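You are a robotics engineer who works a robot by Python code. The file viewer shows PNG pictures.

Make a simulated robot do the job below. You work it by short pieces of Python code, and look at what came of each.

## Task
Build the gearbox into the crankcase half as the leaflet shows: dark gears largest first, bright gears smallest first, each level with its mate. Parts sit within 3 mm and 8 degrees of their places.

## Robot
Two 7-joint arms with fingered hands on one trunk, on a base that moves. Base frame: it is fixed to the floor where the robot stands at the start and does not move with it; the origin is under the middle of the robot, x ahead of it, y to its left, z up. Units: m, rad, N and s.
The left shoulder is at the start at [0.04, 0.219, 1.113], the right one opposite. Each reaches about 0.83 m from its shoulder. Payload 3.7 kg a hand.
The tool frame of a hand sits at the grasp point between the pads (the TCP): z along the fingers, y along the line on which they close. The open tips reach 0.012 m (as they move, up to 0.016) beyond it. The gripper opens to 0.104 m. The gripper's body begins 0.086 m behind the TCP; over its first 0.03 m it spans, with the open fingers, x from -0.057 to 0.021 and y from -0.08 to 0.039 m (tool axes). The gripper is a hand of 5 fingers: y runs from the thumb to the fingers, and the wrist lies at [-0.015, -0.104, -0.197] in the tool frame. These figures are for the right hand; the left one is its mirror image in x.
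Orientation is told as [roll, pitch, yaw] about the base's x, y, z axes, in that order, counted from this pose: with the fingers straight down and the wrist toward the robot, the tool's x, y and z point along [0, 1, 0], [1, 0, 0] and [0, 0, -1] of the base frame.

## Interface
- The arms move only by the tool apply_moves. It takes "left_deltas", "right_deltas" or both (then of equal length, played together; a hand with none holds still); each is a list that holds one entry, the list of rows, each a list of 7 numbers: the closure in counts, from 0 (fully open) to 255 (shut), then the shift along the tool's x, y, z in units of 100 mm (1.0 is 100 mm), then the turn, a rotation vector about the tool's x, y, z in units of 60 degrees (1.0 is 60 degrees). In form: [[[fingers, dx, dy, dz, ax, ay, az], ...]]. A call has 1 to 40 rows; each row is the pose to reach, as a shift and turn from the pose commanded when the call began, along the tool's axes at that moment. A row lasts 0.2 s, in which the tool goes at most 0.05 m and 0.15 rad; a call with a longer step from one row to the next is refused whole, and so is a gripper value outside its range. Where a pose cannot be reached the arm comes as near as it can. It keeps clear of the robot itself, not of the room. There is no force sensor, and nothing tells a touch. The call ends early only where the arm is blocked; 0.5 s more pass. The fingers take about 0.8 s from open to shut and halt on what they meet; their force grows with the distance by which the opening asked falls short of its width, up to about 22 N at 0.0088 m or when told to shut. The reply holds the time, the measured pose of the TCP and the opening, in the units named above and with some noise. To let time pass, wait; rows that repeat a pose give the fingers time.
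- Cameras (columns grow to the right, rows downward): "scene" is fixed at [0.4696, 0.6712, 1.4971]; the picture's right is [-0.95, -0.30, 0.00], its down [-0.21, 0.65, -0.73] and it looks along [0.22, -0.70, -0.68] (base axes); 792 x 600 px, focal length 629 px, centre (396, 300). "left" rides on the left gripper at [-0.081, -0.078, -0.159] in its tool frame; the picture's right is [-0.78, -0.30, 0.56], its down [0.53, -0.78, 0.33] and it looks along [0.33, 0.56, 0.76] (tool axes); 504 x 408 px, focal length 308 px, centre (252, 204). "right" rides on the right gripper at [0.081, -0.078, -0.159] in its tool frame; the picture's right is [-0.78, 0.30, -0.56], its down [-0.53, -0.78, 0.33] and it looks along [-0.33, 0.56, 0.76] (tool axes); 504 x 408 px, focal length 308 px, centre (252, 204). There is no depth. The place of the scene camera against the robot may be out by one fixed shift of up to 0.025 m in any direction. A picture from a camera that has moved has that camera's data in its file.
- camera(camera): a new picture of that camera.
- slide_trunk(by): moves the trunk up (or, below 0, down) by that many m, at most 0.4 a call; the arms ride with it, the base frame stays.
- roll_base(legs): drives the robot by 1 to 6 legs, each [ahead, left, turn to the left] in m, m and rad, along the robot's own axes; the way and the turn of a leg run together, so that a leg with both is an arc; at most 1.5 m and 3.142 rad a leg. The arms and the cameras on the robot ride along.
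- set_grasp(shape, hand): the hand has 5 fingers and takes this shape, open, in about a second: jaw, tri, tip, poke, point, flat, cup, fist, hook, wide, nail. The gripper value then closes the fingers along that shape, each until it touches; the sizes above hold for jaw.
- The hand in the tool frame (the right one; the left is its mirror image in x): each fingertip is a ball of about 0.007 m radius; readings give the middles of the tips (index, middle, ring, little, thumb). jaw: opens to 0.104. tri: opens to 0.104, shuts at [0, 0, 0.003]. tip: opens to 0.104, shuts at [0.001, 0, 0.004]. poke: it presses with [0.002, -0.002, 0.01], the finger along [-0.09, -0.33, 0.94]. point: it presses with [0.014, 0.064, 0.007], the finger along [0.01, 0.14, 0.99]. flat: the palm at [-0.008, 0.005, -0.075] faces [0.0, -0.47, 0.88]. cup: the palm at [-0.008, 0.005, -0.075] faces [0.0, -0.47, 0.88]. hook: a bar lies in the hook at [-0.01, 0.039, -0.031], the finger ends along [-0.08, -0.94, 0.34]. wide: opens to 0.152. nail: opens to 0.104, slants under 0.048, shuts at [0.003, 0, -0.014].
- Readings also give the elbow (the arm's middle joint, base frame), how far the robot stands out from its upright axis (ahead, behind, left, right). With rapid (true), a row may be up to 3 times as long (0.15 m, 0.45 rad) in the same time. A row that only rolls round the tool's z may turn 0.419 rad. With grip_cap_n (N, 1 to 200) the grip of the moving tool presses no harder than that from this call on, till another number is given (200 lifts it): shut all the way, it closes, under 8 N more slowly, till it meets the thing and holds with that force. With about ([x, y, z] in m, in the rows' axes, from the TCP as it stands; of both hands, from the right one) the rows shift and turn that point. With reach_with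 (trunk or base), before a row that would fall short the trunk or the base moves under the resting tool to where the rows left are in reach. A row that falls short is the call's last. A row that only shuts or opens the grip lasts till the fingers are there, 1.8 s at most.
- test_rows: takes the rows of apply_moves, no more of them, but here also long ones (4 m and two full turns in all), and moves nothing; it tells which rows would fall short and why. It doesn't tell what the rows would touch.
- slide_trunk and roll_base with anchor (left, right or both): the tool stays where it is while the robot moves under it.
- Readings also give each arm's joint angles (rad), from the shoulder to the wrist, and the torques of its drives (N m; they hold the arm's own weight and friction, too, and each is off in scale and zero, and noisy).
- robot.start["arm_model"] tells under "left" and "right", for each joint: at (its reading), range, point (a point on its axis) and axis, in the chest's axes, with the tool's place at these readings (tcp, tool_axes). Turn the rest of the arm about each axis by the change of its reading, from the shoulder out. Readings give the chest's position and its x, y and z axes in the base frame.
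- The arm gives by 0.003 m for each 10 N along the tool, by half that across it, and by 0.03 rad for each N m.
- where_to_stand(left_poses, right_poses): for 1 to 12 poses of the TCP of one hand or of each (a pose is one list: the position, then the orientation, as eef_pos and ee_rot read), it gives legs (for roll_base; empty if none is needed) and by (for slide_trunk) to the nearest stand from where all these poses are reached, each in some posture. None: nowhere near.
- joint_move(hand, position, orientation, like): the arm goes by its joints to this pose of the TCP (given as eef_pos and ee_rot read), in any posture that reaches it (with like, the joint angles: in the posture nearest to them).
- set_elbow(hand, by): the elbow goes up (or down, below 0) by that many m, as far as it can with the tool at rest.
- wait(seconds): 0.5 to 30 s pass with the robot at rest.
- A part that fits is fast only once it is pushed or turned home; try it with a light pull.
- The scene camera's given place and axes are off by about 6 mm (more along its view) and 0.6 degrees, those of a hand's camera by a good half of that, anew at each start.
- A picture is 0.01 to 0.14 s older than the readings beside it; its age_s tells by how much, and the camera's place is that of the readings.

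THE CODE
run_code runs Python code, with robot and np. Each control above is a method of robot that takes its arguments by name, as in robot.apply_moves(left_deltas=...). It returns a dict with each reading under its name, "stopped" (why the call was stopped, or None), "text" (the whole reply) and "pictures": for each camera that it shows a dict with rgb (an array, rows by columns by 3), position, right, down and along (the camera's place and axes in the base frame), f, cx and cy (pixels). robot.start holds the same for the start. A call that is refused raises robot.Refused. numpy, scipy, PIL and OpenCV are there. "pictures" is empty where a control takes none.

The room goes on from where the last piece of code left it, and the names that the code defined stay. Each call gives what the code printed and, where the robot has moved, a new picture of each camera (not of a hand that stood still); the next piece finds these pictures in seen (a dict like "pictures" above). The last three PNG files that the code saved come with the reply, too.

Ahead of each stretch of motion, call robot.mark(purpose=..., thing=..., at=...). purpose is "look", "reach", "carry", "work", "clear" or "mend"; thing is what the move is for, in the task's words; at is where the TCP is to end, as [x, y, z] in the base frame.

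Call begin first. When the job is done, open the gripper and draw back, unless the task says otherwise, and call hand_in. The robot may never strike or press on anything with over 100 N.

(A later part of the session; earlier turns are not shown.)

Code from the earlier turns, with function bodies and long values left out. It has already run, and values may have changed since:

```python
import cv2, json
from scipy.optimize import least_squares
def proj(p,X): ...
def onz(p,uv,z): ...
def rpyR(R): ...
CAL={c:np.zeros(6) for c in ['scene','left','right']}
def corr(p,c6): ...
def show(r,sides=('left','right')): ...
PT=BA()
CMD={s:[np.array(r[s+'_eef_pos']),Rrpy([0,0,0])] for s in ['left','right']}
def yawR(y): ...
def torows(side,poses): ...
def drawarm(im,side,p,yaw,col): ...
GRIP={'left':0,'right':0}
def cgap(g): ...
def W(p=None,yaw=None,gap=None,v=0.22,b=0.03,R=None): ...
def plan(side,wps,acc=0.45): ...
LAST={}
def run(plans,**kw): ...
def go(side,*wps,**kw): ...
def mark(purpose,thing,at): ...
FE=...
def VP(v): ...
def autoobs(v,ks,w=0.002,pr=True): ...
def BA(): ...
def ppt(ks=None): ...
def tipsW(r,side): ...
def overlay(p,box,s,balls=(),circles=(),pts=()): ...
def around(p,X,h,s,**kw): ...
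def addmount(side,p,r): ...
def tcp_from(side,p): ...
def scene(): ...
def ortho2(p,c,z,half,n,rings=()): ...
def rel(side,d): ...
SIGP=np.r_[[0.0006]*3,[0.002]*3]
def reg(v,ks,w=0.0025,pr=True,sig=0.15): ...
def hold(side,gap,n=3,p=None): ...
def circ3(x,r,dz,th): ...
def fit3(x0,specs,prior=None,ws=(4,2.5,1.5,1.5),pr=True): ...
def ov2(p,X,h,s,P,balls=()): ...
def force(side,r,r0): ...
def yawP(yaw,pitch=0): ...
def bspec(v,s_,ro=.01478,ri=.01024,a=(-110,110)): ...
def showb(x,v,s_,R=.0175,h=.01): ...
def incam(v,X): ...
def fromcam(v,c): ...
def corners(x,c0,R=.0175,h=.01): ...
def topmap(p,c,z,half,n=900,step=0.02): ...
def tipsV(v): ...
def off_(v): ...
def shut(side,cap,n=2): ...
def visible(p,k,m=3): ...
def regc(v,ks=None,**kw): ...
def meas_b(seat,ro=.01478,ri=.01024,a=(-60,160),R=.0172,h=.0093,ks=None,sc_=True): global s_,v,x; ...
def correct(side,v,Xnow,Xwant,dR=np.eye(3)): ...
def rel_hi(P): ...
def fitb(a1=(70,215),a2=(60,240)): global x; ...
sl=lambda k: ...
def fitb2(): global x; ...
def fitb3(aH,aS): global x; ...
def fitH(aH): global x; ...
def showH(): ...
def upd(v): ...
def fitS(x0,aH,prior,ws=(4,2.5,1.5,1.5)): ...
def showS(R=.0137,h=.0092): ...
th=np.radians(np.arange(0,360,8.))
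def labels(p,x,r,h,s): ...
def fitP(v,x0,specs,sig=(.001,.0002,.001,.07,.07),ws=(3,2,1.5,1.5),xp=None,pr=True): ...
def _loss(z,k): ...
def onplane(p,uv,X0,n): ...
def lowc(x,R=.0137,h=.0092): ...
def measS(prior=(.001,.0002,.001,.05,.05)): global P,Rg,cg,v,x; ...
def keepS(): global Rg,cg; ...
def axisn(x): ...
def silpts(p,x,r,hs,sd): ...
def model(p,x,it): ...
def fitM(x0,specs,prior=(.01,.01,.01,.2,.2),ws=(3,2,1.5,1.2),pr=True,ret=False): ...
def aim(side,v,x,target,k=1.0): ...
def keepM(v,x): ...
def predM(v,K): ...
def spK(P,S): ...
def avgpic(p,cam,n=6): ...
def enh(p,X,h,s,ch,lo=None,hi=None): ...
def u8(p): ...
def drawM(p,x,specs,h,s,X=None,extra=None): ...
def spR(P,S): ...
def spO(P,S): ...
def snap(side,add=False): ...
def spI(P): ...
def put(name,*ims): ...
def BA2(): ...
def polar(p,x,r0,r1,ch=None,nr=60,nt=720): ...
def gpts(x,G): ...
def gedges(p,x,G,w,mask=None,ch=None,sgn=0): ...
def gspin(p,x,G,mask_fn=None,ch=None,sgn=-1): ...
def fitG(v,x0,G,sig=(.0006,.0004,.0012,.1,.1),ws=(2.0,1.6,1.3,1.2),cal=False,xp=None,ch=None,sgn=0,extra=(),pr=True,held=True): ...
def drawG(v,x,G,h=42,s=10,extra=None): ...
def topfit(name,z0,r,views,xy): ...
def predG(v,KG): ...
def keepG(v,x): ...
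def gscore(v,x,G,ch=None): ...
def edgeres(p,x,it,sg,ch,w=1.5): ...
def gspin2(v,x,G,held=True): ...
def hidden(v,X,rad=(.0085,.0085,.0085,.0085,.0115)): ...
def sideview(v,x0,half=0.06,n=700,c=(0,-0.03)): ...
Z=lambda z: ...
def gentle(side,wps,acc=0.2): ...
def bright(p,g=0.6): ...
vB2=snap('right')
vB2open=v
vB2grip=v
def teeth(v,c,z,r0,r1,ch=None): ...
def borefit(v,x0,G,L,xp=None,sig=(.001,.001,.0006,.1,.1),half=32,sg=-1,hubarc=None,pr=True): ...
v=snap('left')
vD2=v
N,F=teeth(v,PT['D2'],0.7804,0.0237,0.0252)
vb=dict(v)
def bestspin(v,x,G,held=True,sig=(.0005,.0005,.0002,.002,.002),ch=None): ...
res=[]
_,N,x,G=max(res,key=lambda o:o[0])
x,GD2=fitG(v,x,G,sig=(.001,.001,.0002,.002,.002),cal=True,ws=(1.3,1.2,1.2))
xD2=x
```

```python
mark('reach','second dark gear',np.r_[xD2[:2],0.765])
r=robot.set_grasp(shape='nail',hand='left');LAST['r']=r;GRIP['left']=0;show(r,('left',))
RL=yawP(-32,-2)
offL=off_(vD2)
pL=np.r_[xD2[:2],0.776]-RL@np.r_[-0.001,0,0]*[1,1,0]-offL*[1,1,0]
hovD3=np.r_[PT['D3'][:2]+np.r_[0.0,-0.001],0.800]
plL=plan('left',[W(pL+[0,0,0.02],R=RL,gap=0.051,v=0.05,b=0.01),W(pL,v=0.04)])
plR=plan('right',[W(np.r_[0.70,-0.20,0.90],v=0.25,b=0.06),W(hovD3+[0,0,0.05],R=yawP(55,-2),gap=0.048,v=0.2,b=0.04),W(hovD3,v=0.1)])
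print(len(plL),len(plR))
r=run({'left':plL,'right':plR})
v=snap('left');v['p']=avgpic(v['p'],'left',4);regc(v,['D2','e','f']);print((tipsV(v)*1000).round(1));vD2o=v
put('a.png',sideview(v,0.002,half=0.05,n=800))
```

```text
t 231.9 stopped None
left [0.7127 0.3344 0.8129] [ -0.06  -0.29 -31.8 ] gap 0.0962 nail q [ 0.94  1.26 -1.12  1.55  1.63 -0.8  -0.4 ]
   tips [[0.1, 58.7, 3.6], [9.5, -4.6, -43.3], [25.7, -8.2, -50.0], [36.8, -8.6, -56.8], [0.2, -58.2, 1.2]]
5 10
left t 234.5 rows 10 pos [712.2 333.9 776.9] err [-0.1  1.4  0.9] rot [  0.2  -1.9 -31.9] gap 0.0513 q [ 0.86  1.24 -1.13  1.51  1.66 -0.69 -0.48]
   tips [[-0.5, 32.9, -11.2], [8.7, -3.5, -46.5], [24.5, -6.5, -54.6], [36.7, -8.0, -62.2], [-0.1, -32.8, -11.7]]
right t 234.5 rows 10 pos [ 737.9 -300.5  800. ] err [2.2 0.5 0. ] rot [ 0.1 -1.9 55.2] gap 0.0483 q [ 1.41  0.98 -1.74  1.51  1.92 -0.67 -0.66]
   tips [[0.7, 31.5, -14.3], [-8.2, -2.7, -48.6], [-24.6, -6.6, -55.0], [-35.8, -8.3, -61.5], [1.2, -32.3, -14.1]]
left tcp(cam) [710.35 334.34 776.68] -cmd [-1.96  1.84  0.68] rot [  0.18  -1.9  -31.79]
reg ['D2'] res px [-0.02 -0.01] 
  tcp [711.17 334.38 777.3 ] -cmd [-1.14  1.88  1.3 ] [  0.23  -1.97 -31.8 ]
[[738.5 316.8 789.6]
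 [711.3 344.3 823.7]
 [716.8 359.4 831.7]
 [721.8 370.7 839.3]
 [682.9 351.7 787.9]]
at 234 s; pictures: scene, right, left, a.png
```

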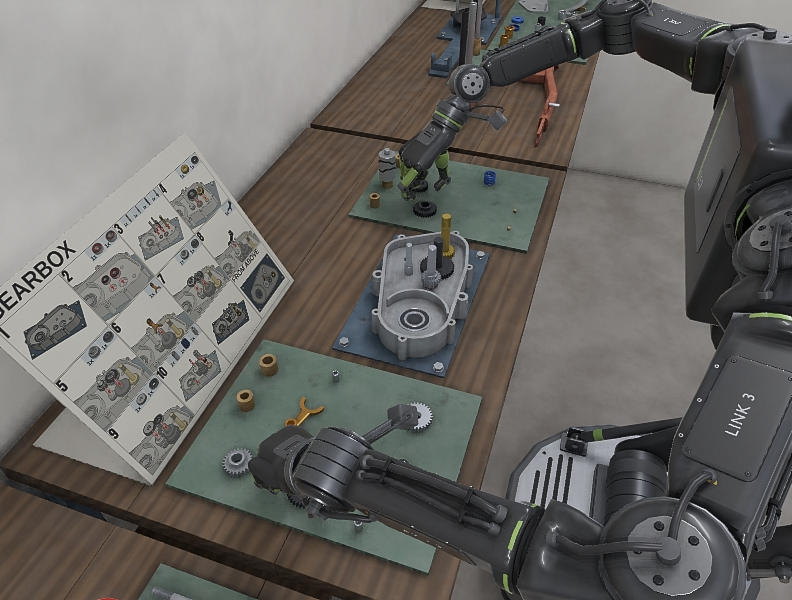

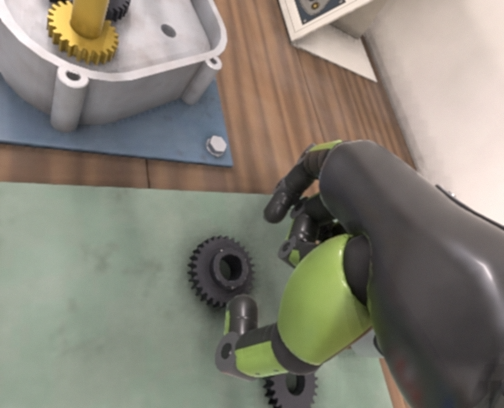

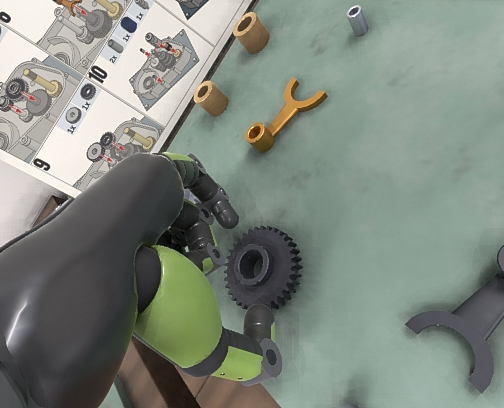

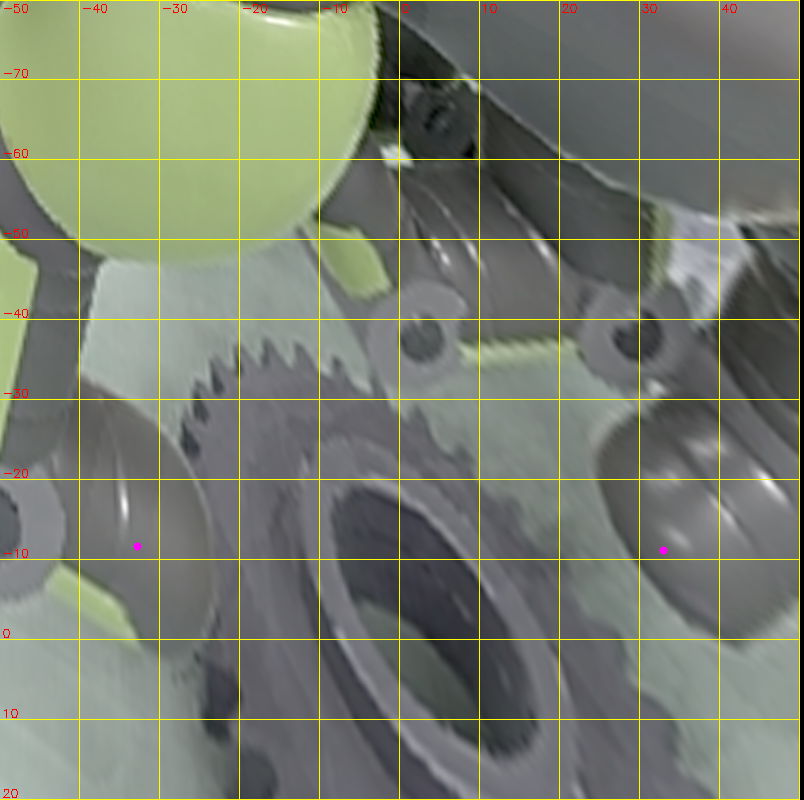

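```python
free=LAST['r']
pg=CMD['left'][0]+[0.0002,-0.0004,0];pg[2]=0.7613
mark('reach','second dark gear',pg)
p0=CMD['left'][0].copy();g=cgap(0.047)
rows=[(p0+(pg-p0)*s,RL,g) for s in (0.3,0.65,0.9,1.0)]
r=run({'left':rows});print(force('left',r,free).round(1))
v=snap('left');regc(v,['D2','e','f']);print((tipsV(v)*1000).round(1));vD2open=v
put('a.png',around(bright(u8(VP(v)),0.7),PT['D2'],75,6))
```

```text
left t 235.7 rows 4 pos [712.6 333.3 764. ] err [0.1 1.2 2.7] rot [  0.2  -1.9 -31.9] gap 0.0477 q [ 0.83  1.22 -1.13  1.49  1.66 -0.66 -0.5 ]
   tips [[-1.2, 31.1, -14.0], [8.7, -3.5, -46.5], [24.9, -6.5, -56.9], [37.3, -8.2, -63.5], [0.6, -30.8, -14.8]]
[0.5 1.  2. ]
left tcp(cam) [711.95 334.55 761.77] -cmd [-0.56  2.46  0.47] rot [  0.26  -1.89 -31.83]
reg ['D2'] res px [ 0.01 -0.01] 
  tcp [711.81 334.16 761.59] -cmd [-0.7   2.06  0.29] [  0.23  -1.89 -31.85]
[[737.2 316.9 776.6]
 [712.  344.  808. ]
 [717.7 359.5 818.3]
 [722.6 371.1 824.9]
 [685.5 351.1 775.4]]
at 236 s; pictures: scene, left, a.png
```

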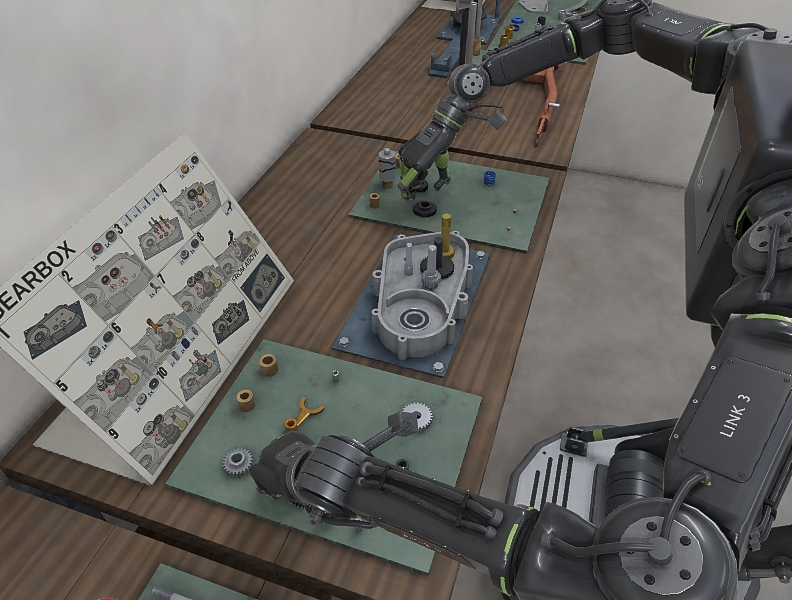

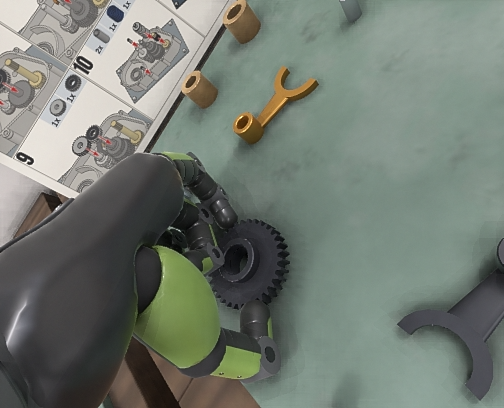

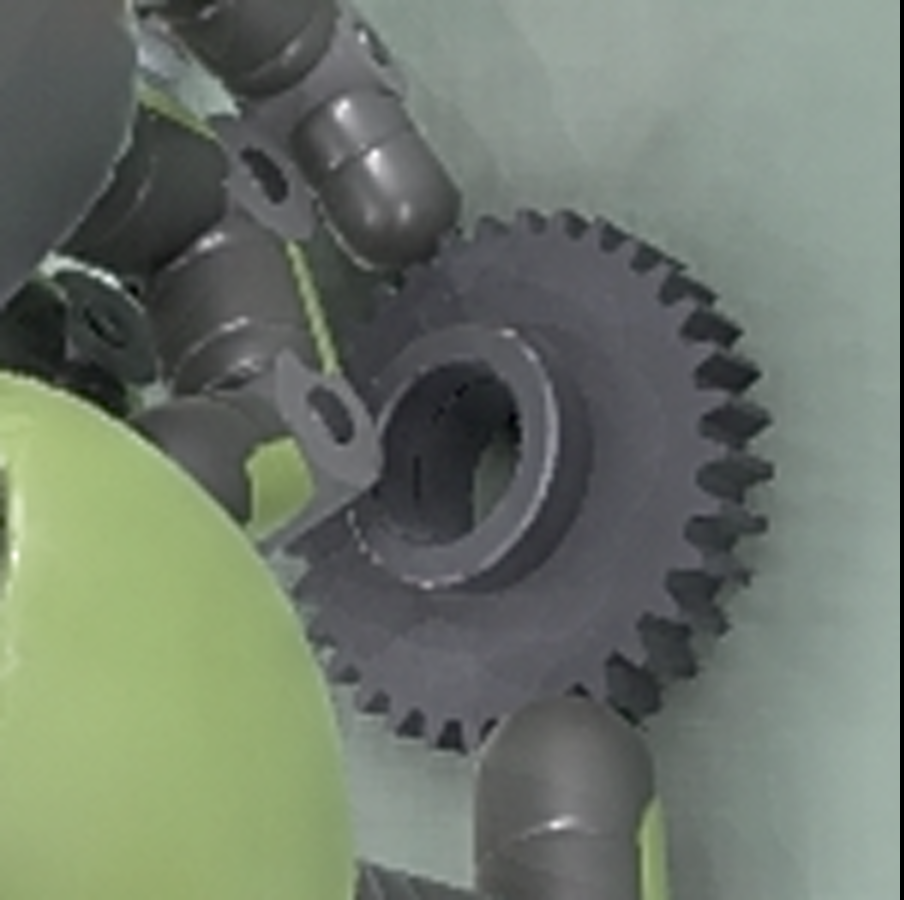

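```python
r=shut('left',8,2)
v=snap('left');v['p']=avgpic(v['p'],'left',4)
FE['dow1']=(0.0035,1,None)
def regimg(v,v0,box):
    """register on an earlier picture from nearly the same pose: track the still background"""
    a=cv2.cvtColor(u8(v0['p'])['rgb'],cv2.COLOR_RGB2GRAY);b=cv2.cvtColor(u8(v['p'])['rgb'],cv2.COLOR_RGB2GRAY)
    m=np.zeros_like(a)
    for x0,y0,x1,y1 in box: m[y0:y1,x0:x1]=255
    p0=cv2.goodFeaturesToTrack(a,60,0.05,5,mask=m);p1,st,_=cv2.calcOpticalFlowPyrLK(a,b,p0,None,winSize=(15,15),maxLevel=2)
    p0=p0[st==1]+.5;p1=p1[st==1]+.5;X=np.array([onz(VP(v0),u,0.778) for u in p0])
    f=lambda d:np.r_[d/SIGP,((proj(corr(corr(v['p'],d),CAL[v['cam']]),X)-p1)/0.15).ravel()]
    s=least_squares(f,np.zeros(6),loss='soft_l1',x_scale=0.001);v['dp']=s.x
    v['t2'],v['R2']=tcp_from(v['cam'],corr(v['p'],v['dp']));print('flow',np.median(p1-p0,0).round(2),len(p0),'tcp',(v['t2']*1000).round(2),np.degrees(rpyR(v['R2'])).round(2))
regimg(v,vD2open,[(190,0,340,150),(390,290,503,407)])
print((tipsV(v)*1000).round(1));vD2grip=v
x0=fitG(vD2open,xD2,GD2,sig=(.001,.001,.0002,.002,.002))
x2=fitG(v,x0,GD2,sig=(.002,.002,.0002,.002,.002),ws=(3,2,1.5,1.2))
x3=fitG(v,x2,GD2,sig=(.001,.001,.0005,.1,.1))
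vb=dict(v);vb['p']=bright(v['p'],0.6)
put('a.png',drawG(vb,x2,GD2,h=60,s=7))
```

```text
left t 237.0 rows 2 pos [712.9 333.3 763.6] err [0.4 1.2 2.3] rot [  0.2  -2.  -31.9] gap 0.0423 q [ 0.83  1.22 -1.13  1.49  1.66 -0.66 -0.5 ]
   tips [[-1.4, 27.3, -14.3], [9.2, -3.6, -54.4], [24.6, -6.3, -62.1], [36.2, -8.0, -67.9], [-1.6, -28.5, -15.0]]
left tcp(cam) [712.32 334.61 761.32] -cmd [-0.19  2.52  0.02] rot [  0.25  -1.93 -31.82]
flow [-0.06 -0.32] 26 tcp [712.12 334.18 761.06] [  0.28  -1.92 -31.83]
[[734.1 318.8 776.3]
 [712.2 344.6 815.4]
 [717.8 359.2 823. ]
 [722.3 370.1 828.8]
 [686.6 348.  775.1]]
c [710.91 333.53 786.94] tilt [ 0. -0.] spin 5.3 moved in tool [ 0.25 -0.01  0.18] res ['0.29/0.31/19', '0.36/0.47/23', '0.11/0.17/39', '-0.12/0.29/35', '-0.27/0.37/28']
c [711.72 332.72 786.85] tilt [0. 0.] spin 6.7 moved in tool [-0.26  1.11  0.13] res ['0.30/0.47/17', '0.46/0.46/20', '0.08/0.19/38', '-0.09/0.32/36', '-0.05/0.23/32']
c [711.97 332.78 786.53] tilt [-0.2  0.3] spin 6.7 moved in tool [0.18 0.17 0.32] res ['0.06/0.48/17', '0.30/0.33/20', '0.01/0.17/38', '-0.00/0.25/36', '-0.11/0.29/32']
at 237 s; pictures: scene, left, a.png
```

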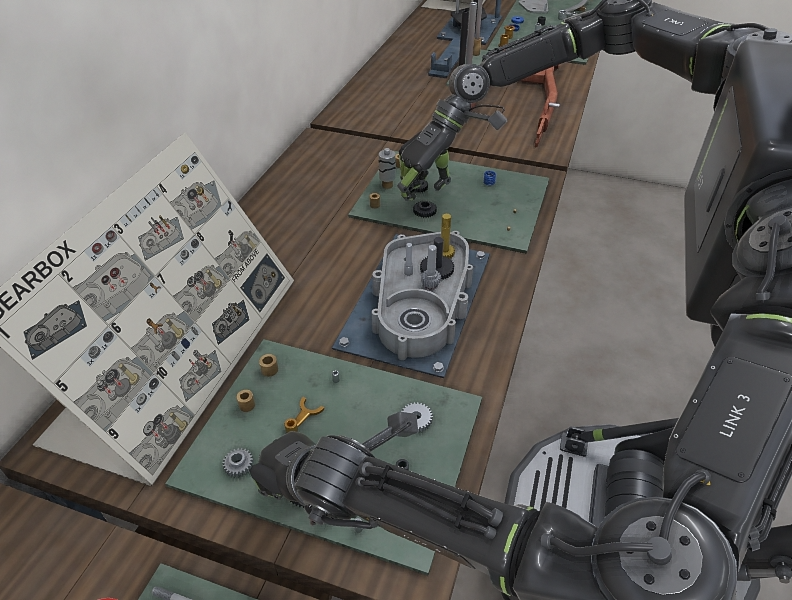

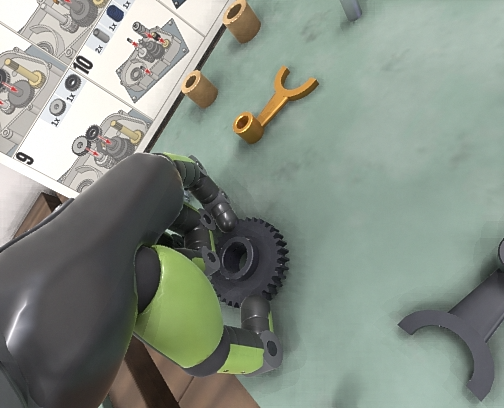

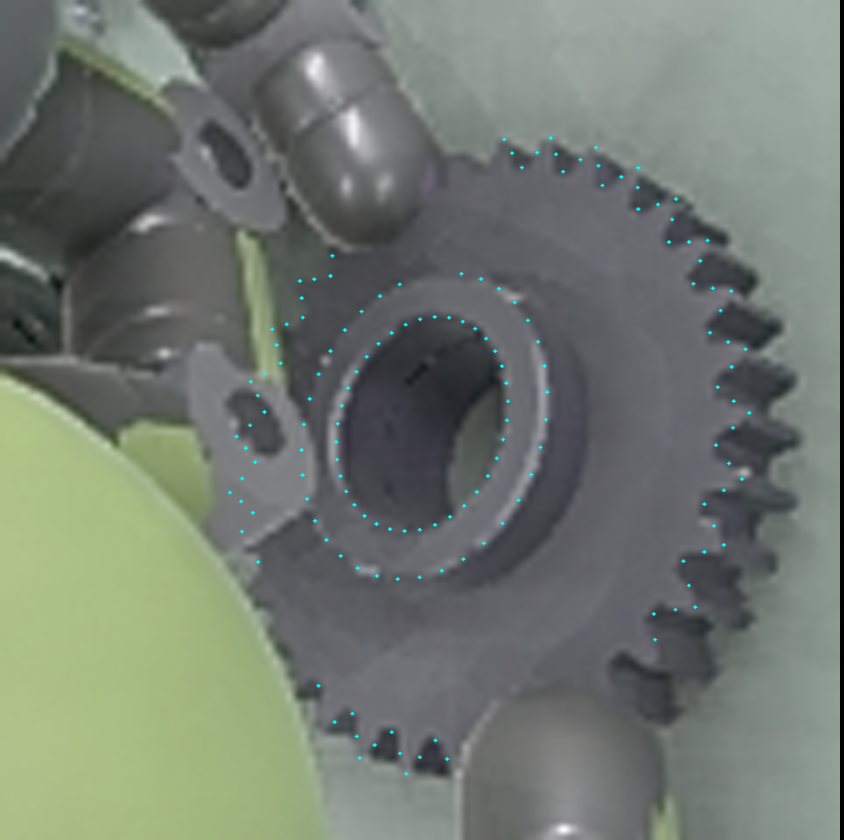

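```python
xk=(x2+x3)/2;xk[3:5]=0
KD2=keepG(vD2grip,xk)
inT=vD2grip['R2'].T@(xk[:3]-vD2grip['t2']);print('D2 in tool',inT*1000)
oTn=np.r_[0.6593,-0.1093,0.8598]
hov=oTn+[0,0,0.016+0.003]-RL@inT-np.r_[-0.001,0.001,0.001]
mark('carry','second dark gear',hov)
p0=CMD['left'][0].copy()
r=run({'left':[(p0+[0,0,z],RL,255) for z in (0.003,0.010,0.018,0.026)]},grip_cap_n=8)
v=snap('left');v['p']=avgpic(v['p'],'left',4);v['t2'],v['R2']=v['t'],v['R']
xp=predG(v,KD2);print((xp[:3]*1000).round(2),np.degrees(xp[3:]).round(1))
x=fitG(v,xp,GD2,sig=(.001,.001,.001,.1,.1))
vb=dict(v);vb['p']=bright(v['p'],0.6)
put('a.png',drawG(vb,x,GD2,h=60,s=7))
```

```text
D2 in tool [ -1.23442673   1.37106294 -25.59919506]
left t 238.3 rows 4 pos [712. 333. 788.] err [-0.5  0.9  0.7] rot [  0.2  -1.9 -31.8] gap 0.0423 q [ 0.87  1.25 -1.11  1.53  1.65 -0.71 -0.46]
   tips [[-1.4, 27.3, -14.3], [9.3, -2.4, -58.2], [25.5, -3.6, -64.6], [37.0, -5.4, -70.1], [-1.6, -28.5, -15.0]]
left tcp(cam) [712.33 333.4  787.27] -cmd [-0.18  1.3  -0.03] rot [  0.17  -1.98 -31.84]
[712.05 332.03 812.9 ] [-0.1  0.   6.7]
c [712.51 331.32 810.76] tilt [4.  2.2] spin 6.7 moved in tool [-0.37  0.69  2.16] res ['0.01/0.23/16', '0.24/0.31/22', '0.09/0.18/42', '-0.20/0.35/36', '-0.23/0.26/34']
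at 238 s; pictures: scene, left, a.png
```

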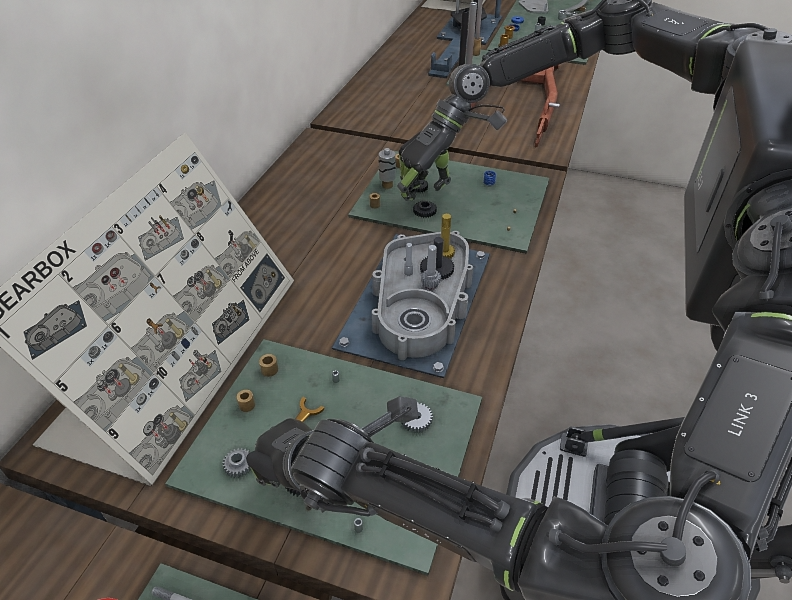

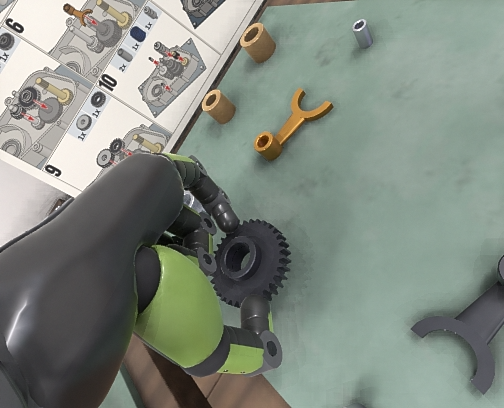

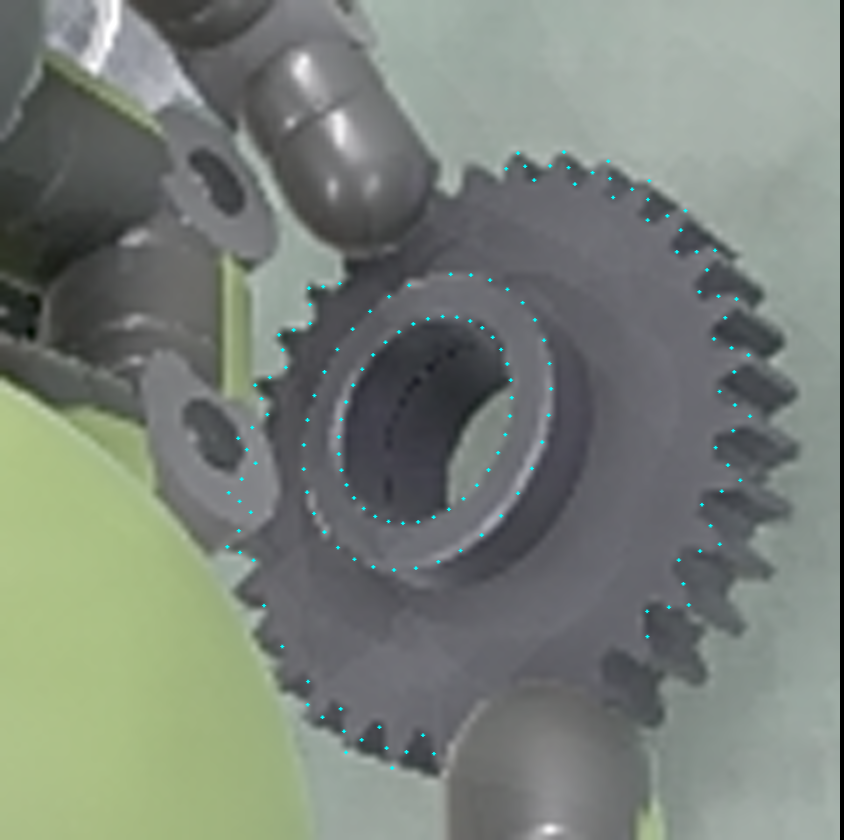

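```python
vD2l=v
box=(170,185,310,335)
def crop(v,box,s,g=0.6,P=None):
    im=cv2.resize(bright(v['p'],g)['rgb'][box[1]:box[3],box[0]:box[2]],None,fx=s,fy=s,interpolation=cv2.INTER_CUBIC)
    if P is not None:
        for q in (proj(VP(v),P)-box[:2])*s-.5: cv2.circle(im,tuple((q*16).astype(int).tolist()),18,(0,255,255),-1,cv2.LINE_AA,4)
    return im
put('a.png',crop(vD2grip,box,6,P=gpts(xk,GD2)[0]),crop(v,box,6,P=gpts(xp,GD2)[0]))
for sg in ((.001,.001,.003,.1,.1),(.001,.001,.0003,.1,.1)):
    fitG(v,x,GD2,sig=sg,xp=xp)
    fitG(vD2grip,xk,GD2,sig=sg,xp=xk)
```

```text
c [713.06 331.42 810.04] tilt [4.  1.9] spin 6.7 moved in tool [0.   1.07 2.9 ] res ['-0.02/0.24/17', '0.14/0.15/22', '0.05/0.17/42', '-0.20/0.28/35', '-0.25/0.28/35']
c [712.38 332.88 786.  ] tilt [-0.  0.] spin 6.8 moved in tool [0.39 0.37 0.7 ] res ['0.08/0.27/17', '0.21/0.26/20', '0.01/0.19/38', '-0.04/0.24/36', '-0.12/0.23/33']
c [711.14 331.01 812.47] tilt [3.6 2.8] spin 6.6 moved in tool [-1.35 -0.25  0.42] res ['0.43/0.76/16', '0.61/0.72/23', '0.15/0.23/40', '-0.30/0.36/36', '-0.00/0.19/34']
c [711.94 332.77 786.56] tilt [-0.2  0.4] spin 6.7 moved in tool [0.07 0.07 0.13] res ['0.07/0.49/17', '0.29/0.32/20', '0.05/0.19/38', '0.00/0.25/36', '-0.11/0.29/32']
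at 238 s; pictures: a.png
```

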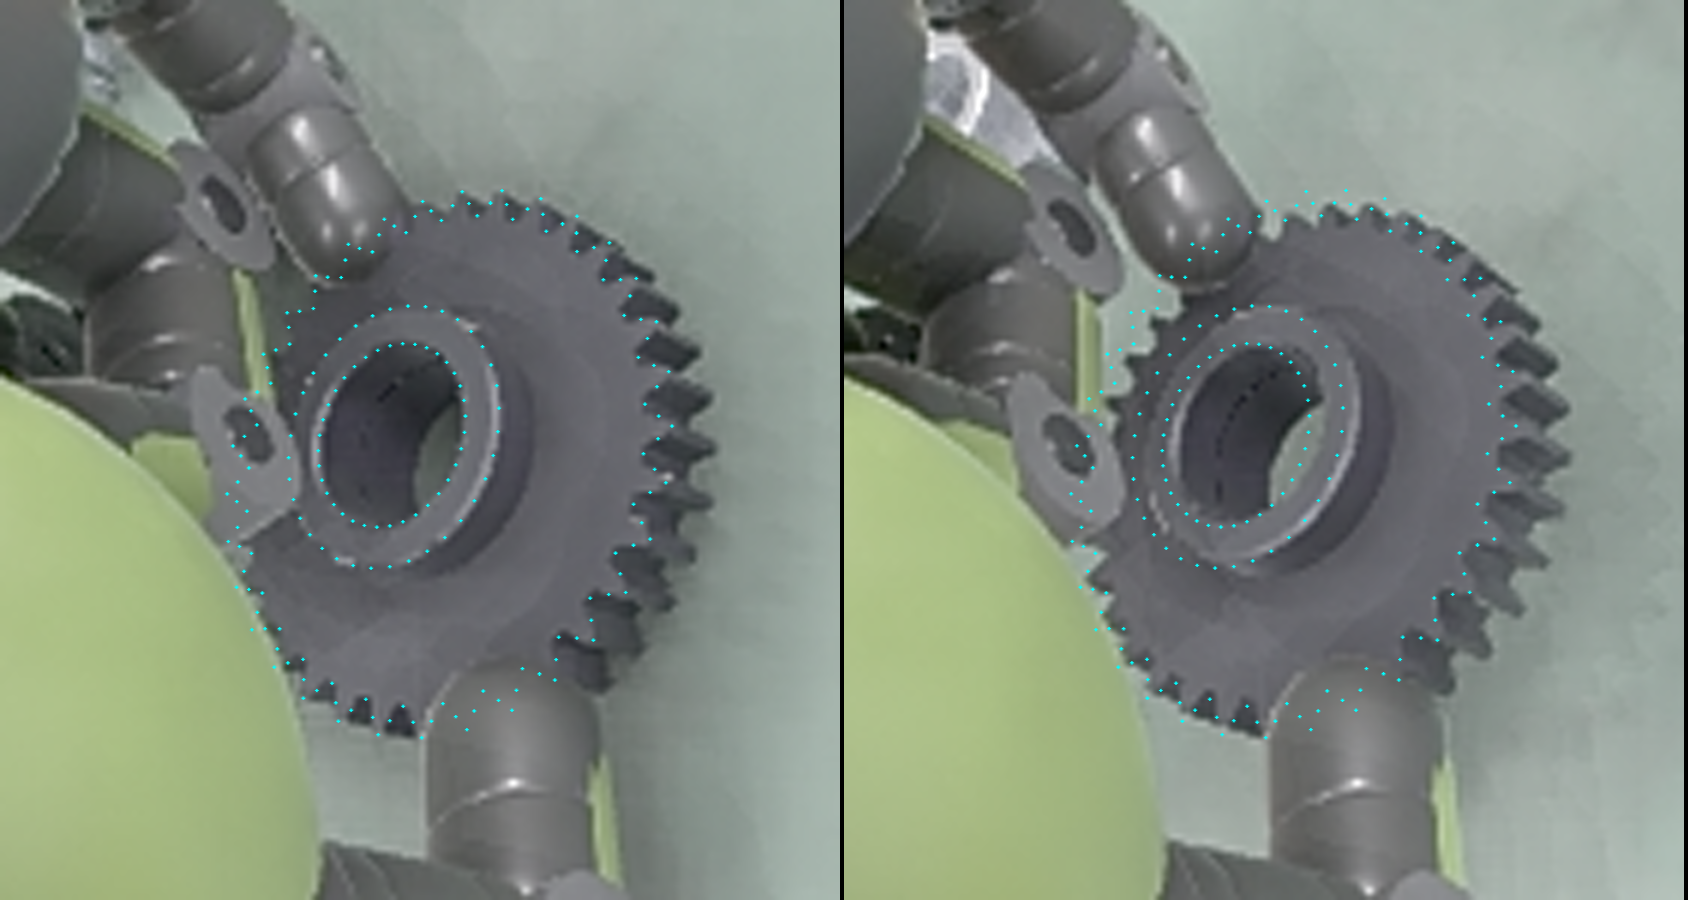

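```python
def tipov(v,box,s,g=0.6,rad=(.007,.007,.007,.007,.007)):
    im=crop(v,box,s,g);P=VP(v)
    for T,r_ in zip(tipsV(v),rad):
        d=T-P['position'];d/=np.linalg.norm(d);a=np.cross(d,[0,0,1]);a/=np.linalg.norm(a);b=np.cross(d,a)
        X=np.vstack([T+r_*(np.outer(np.cos(th),a)+np.outer(np.sin(th),b)),T])
        for q in (proj(P,X)-box[:2])*s-.5: cv2.circle(im,tuple((q*16).astype(int).tolist()),16,(0,255,255),-1,cv2.LINE_AA,4)
    return im
box=(180,180,300,350)
put('a.png',tipov(vD2,box,5),tipov(vD2o,box,5),tipov(vD2grip,box,5))
box=(210,180,330,350)
put('b.png',tipov(vB2,box,5),tipov(vB2open,box,5),tipov(vB2grip,box,5))
print(CAL)
```

```text
{'scene': array([-0.00973801,  0.01430025, -0.0177828 , -0.00416725, -0.00711701,
       -0.00111334]), 'left': array([-1.71174947e-03, -3.61310552e-03, -1.56754508e-04,  2.87434183e-03,
        1.68909776e-05,  1.09299535e-03]), 'right': array([ 0.00209785, -0.0005047 ,  0.00473076, -0.00155948, -0.0044034 ,
       -0.00061525])}
at 238 s; pictures: a.png, b.png
```

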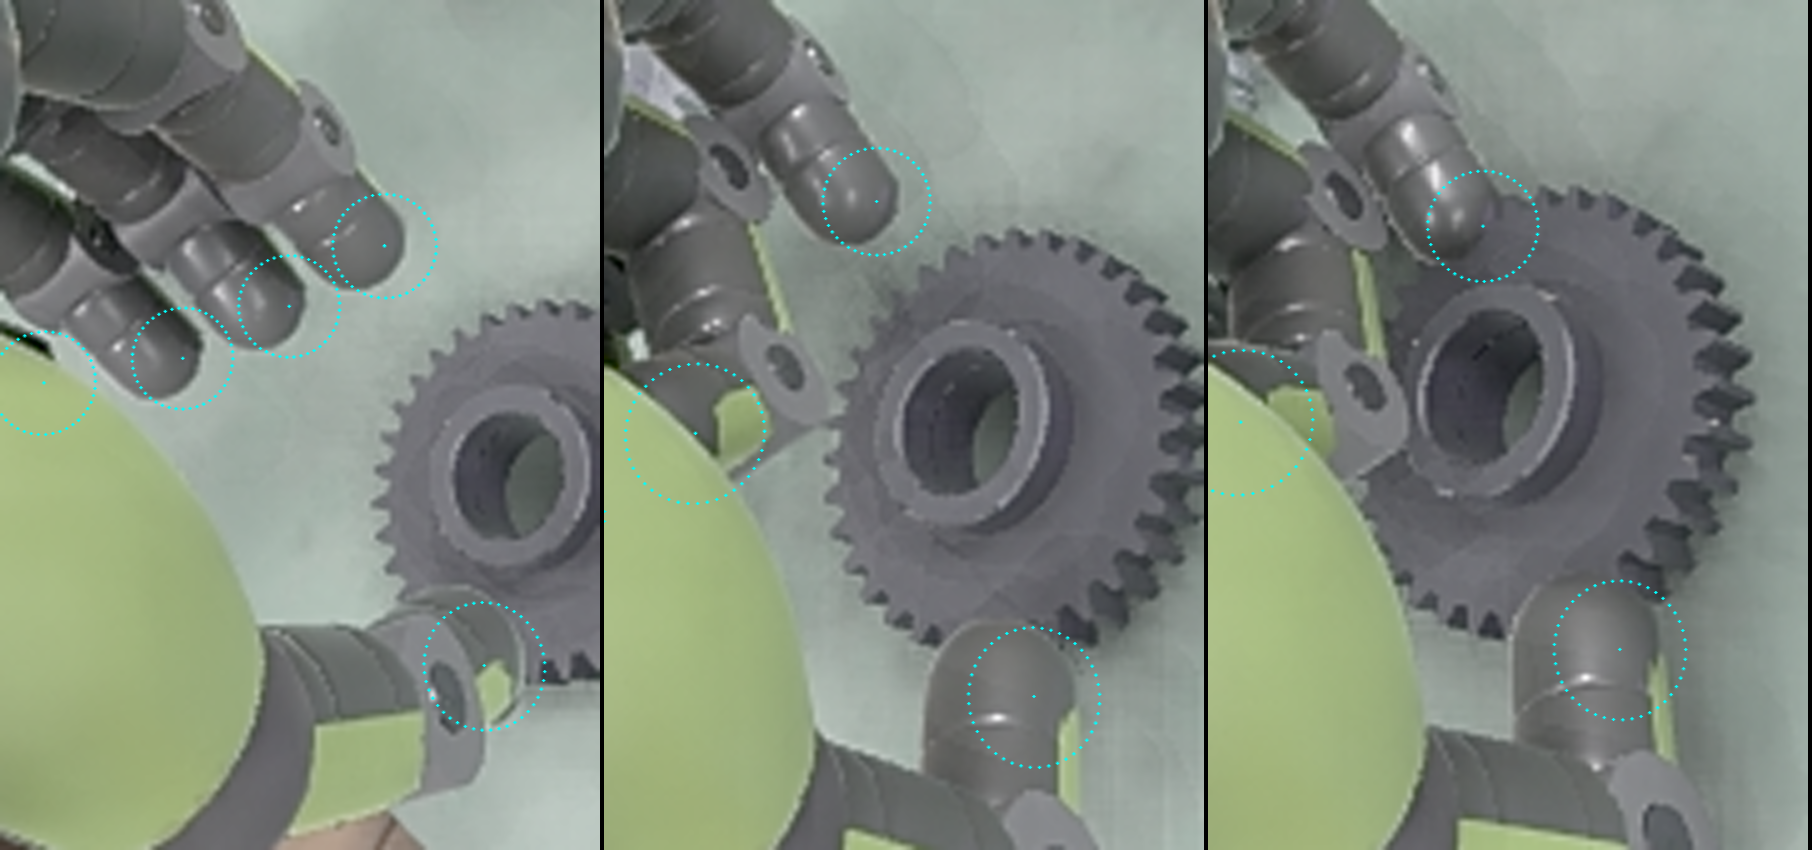

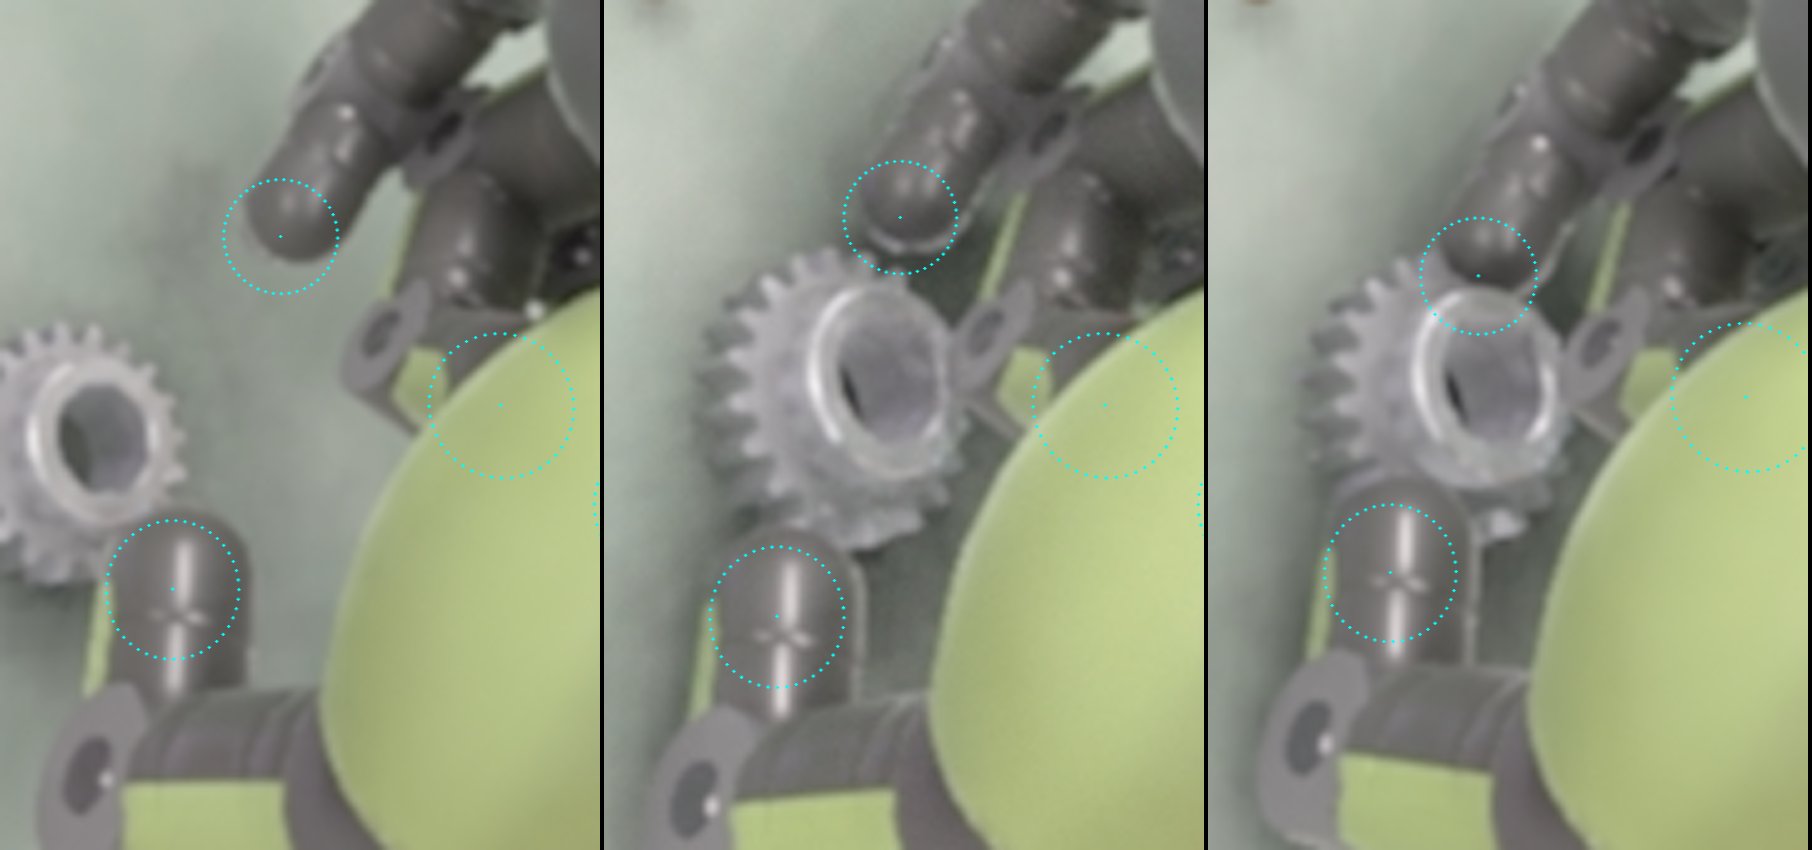

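```python
RL0=yawP(-32,0.3)
pd=pg.copy();pd[2]=0.7640
mark('mend','second dark gear',np.r_[pg[:2],0.759])
p0=CMD['left'][0].copy();g=cgap(0.047)
rows=[(p0+(pd-p0)*s,RL,255) for s in (0.3,0.65,0.9,1.0)]+[(pd,RL,g)]
pe=pg+RL0@np.r_[-0.0003,0.0008,0];pe[2]=0.7585
rows+=[(pd+(pe-pd)*s,yawP(-32,-2+2.3*min(1,s*1.3)),g) for s in (0.4,0.8,1.0)]
r=run({'left':rows});print(force('left',r,free).round(1))
v=snap('left');v['p']=avgpic(v['p'],'left',3);regimg(v,vD2open,[(190,0,340,150),(390,290,503,407)]);print((tipsV(v)*1000).round(1))
x0=fitG(v,xk,GD2,sig=(.002,.002,.0002,.002,.002),ws=(3,2,1.5,1.2))
put('a.png',tipov(v,(180,180,300,350),5),crop(v,(180,180,300,350),5,P=gpts(x0,GD2)[0]))
```

```text
left t 240.6 rows 8 pos [711.4 333.5 762. ] err [-1.6  2.1  3.5] rot [  0.    0.4 -31.8] gap 0.0452 q [ 0.85  1.2  -1.12  1.47  1.62 -0.72 -0.47]
   tips [[-0.5, 29.4, -13.8], [9.3, -2.4, -58.2], [25.5, -3.6, -64.6], [37.0, -5.4, -70.1], [-0.8, -30.7, -13.4]]
[-1.3  1.3  4.3]
left tcp(cam) [712.12 332.84 761.44] -cmd [-0.91  1.42  2.94] rot [ -0.06   0.39 -31.77]
flow [-2.79 -3.84] 22 tcp [711.95 334.45 761.2 ] [  0.34   0.47 -31.87]
[[736.7 318.4 774.8]
 [715.  343.1 819.5]
 [722.6 357.4 826. ]
 [727.2 368.1 831.6]
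 [685.5 349.9 774.8]]
c [712.36 333.14 786.7 ] tilt [ 0. -0.] spin 6.7 moved in tool [ 0.61  0.23 -0.01] res ['-0.06/0.18/21', '0.11/0.23/23', '0.06/0.17/40', '-0.07/0.30/36', '-0.30/0.30/33']
at 241 s; pictures: scene, left, a.png
```

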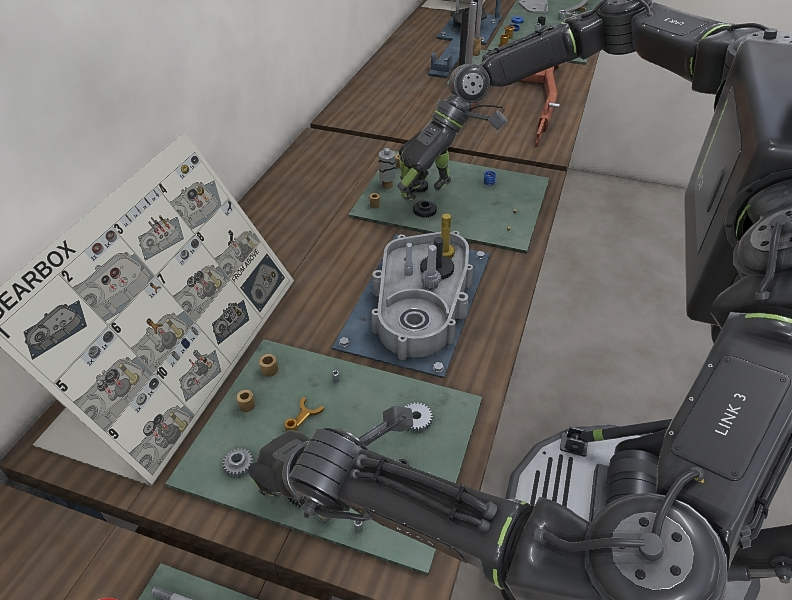

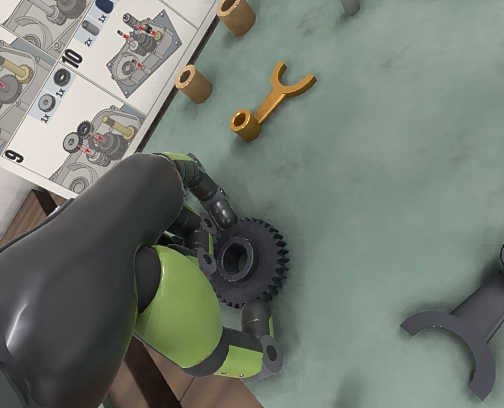

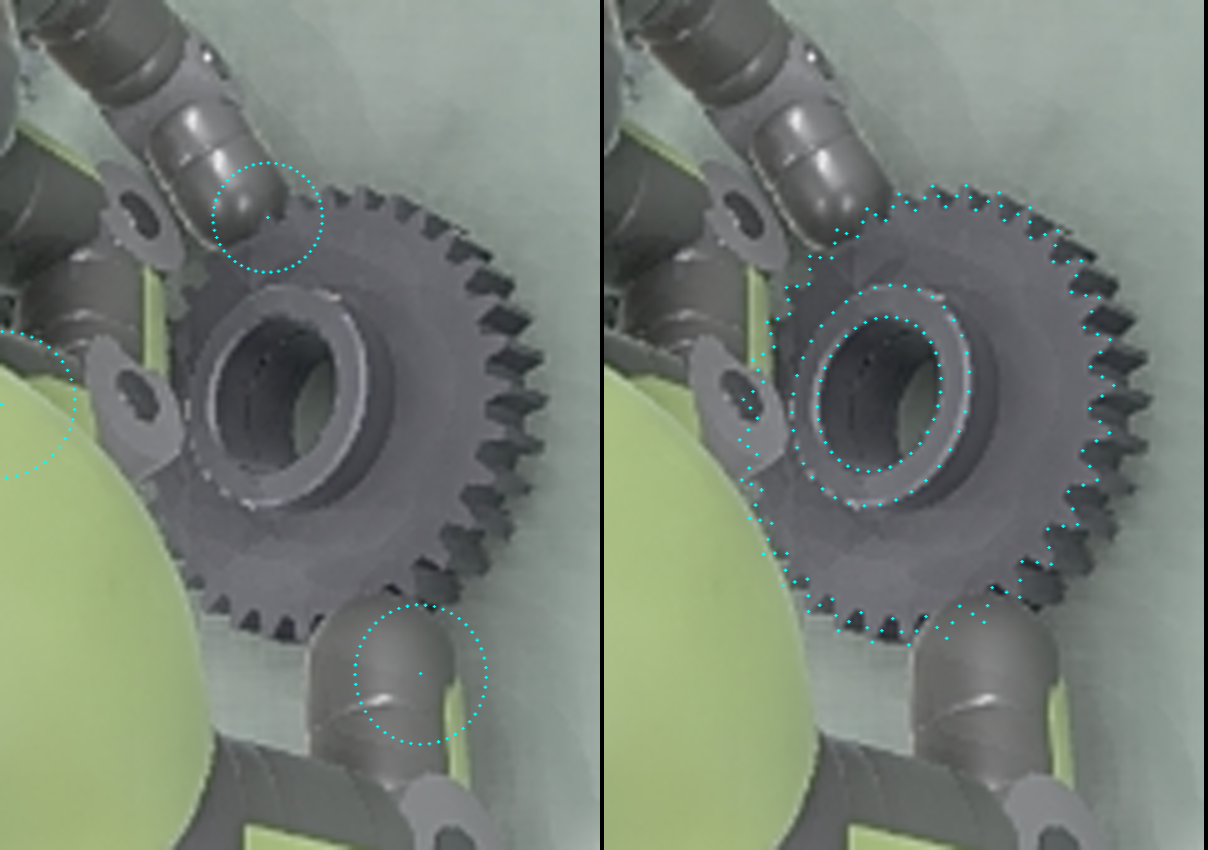

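```python
vD2open2=v
r=shut('left',9,2)
v=snap('left');v['p']=avgpic(v['p'],'left',3);regimg(v,vD2open2,[(190,0,340,150),(390,290,503,407)]);vD2grip=v
xk=fitG(v,x0,GD2,sig=(.002,.002,.0005,.05,.05),ws=(3,2,1.5,1.2));KD2=keepG(v,xk)
inT=v['R2'].T@(xk[:3]-v['t2']);print('D2 in tool',inT*1000)
RL=CMD['left'][1]
hov=oTn+[0,0,0.016+0.003]-RL@inT-np.r_[-0.001,0.001,0.001]
mark('carry','second dark gear',hov)
p0=CMD['left'][0].copy()
r=run({'left':[(p0+[0,0,z],RL,255) for z in (0.002,0.005,0.011,0.019,0.026)]})
v=snap('left');v['p']=avgpic(v['p'],'left',4);v['t2'],v['R2']=v['t'],v['R']
xp=predG(v,KD2);print((xp[:3]*1000).round(2),np.degrees(xp[3:]).round(1))
x=fitG(v,xp,GD2,sig=(.001,.001,.002,.1,.1),ws=(3,2,1.5,1.2))
box=(170,185,310,335)
put('a.png',crop(vD2grip,box,6,P=gpts(xk,GD2)[0]),crop(v,box,6,P=gpts(xp,GD2)[0]))
```

```text
left t 241.6 rows 2 pos [713.3 333.  760.6] err [0.3 1.6 2.1] rot [  0.    0.2 -31.8] gap 0.043 q [ 0.85  1.2  -1.12  1.47  1.63 -0.72 -0.47]
   tips [[-0.3, 27.5, -14.8], [8.5, -3.6, -49.8], [25.5, -7.0, -57.5], [35.9, -7.5, -65.0], [-1.3, -29.2, -14.9]]
left tcp(cam) [712.65 333.95 760.63] -cmd [-0.38  2.53  2.13] rot [-2.000e-02  2.100e-01 -3.188e+01]
flow [0.43 0.65] 25 tcp [712.95 333.98 760.31] [ 2.000e-02  2.600e-01 -3.193e+01]
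c [713.54 332.32 786.5 ] tilt [-0.4  0. ] spin 6.8 moved in tool [-0.07  1.44  0.19] res ['0.29/0.46/17', '0.15/0.20/19', '0.04/0.14/34', '0.11/0.30/35', '-0.22/0.28/27']
D2 in tool [ -1.09292614   1.25825895 -26.20379939]
left t 243.1 rows 5 pos [711.5 332.2 786.1] err [-1.5  0.8  1.6] rot [ -0.1   0.3 -31.8] gap 0.0422 q [ 0.88  1.23 -1.1   1.51  1.62 -0.77 -0.43]
   tips [[-1.3, 29.1, -13.9], [8.5, -2.0, -58.0], [25.7, -5.3, -65.0], [37.2, -4.7, -69.6], [-1.1, -28.5, -15.4]]
left tcp(cam) [712.42 332.76 784.89] -cmd [-0.61  1.34  0.39] rot [ -0.22   0.25 -31.81]
[713.06 331.2  811.09] [-0.6  0.1  7. ]
c [713.52 330.94 810.1 ] tilt [1.3 0.4] spin 7.3 moved in tool [0.03 0.53 0.98] res ['0.17/0.31/18', '0.15/0.16/22', '0.05/0.14/40', '-0.08/0.46/36', '-0.20/0.21/34']
at 243 s; pictures: scene, left, a.png
```

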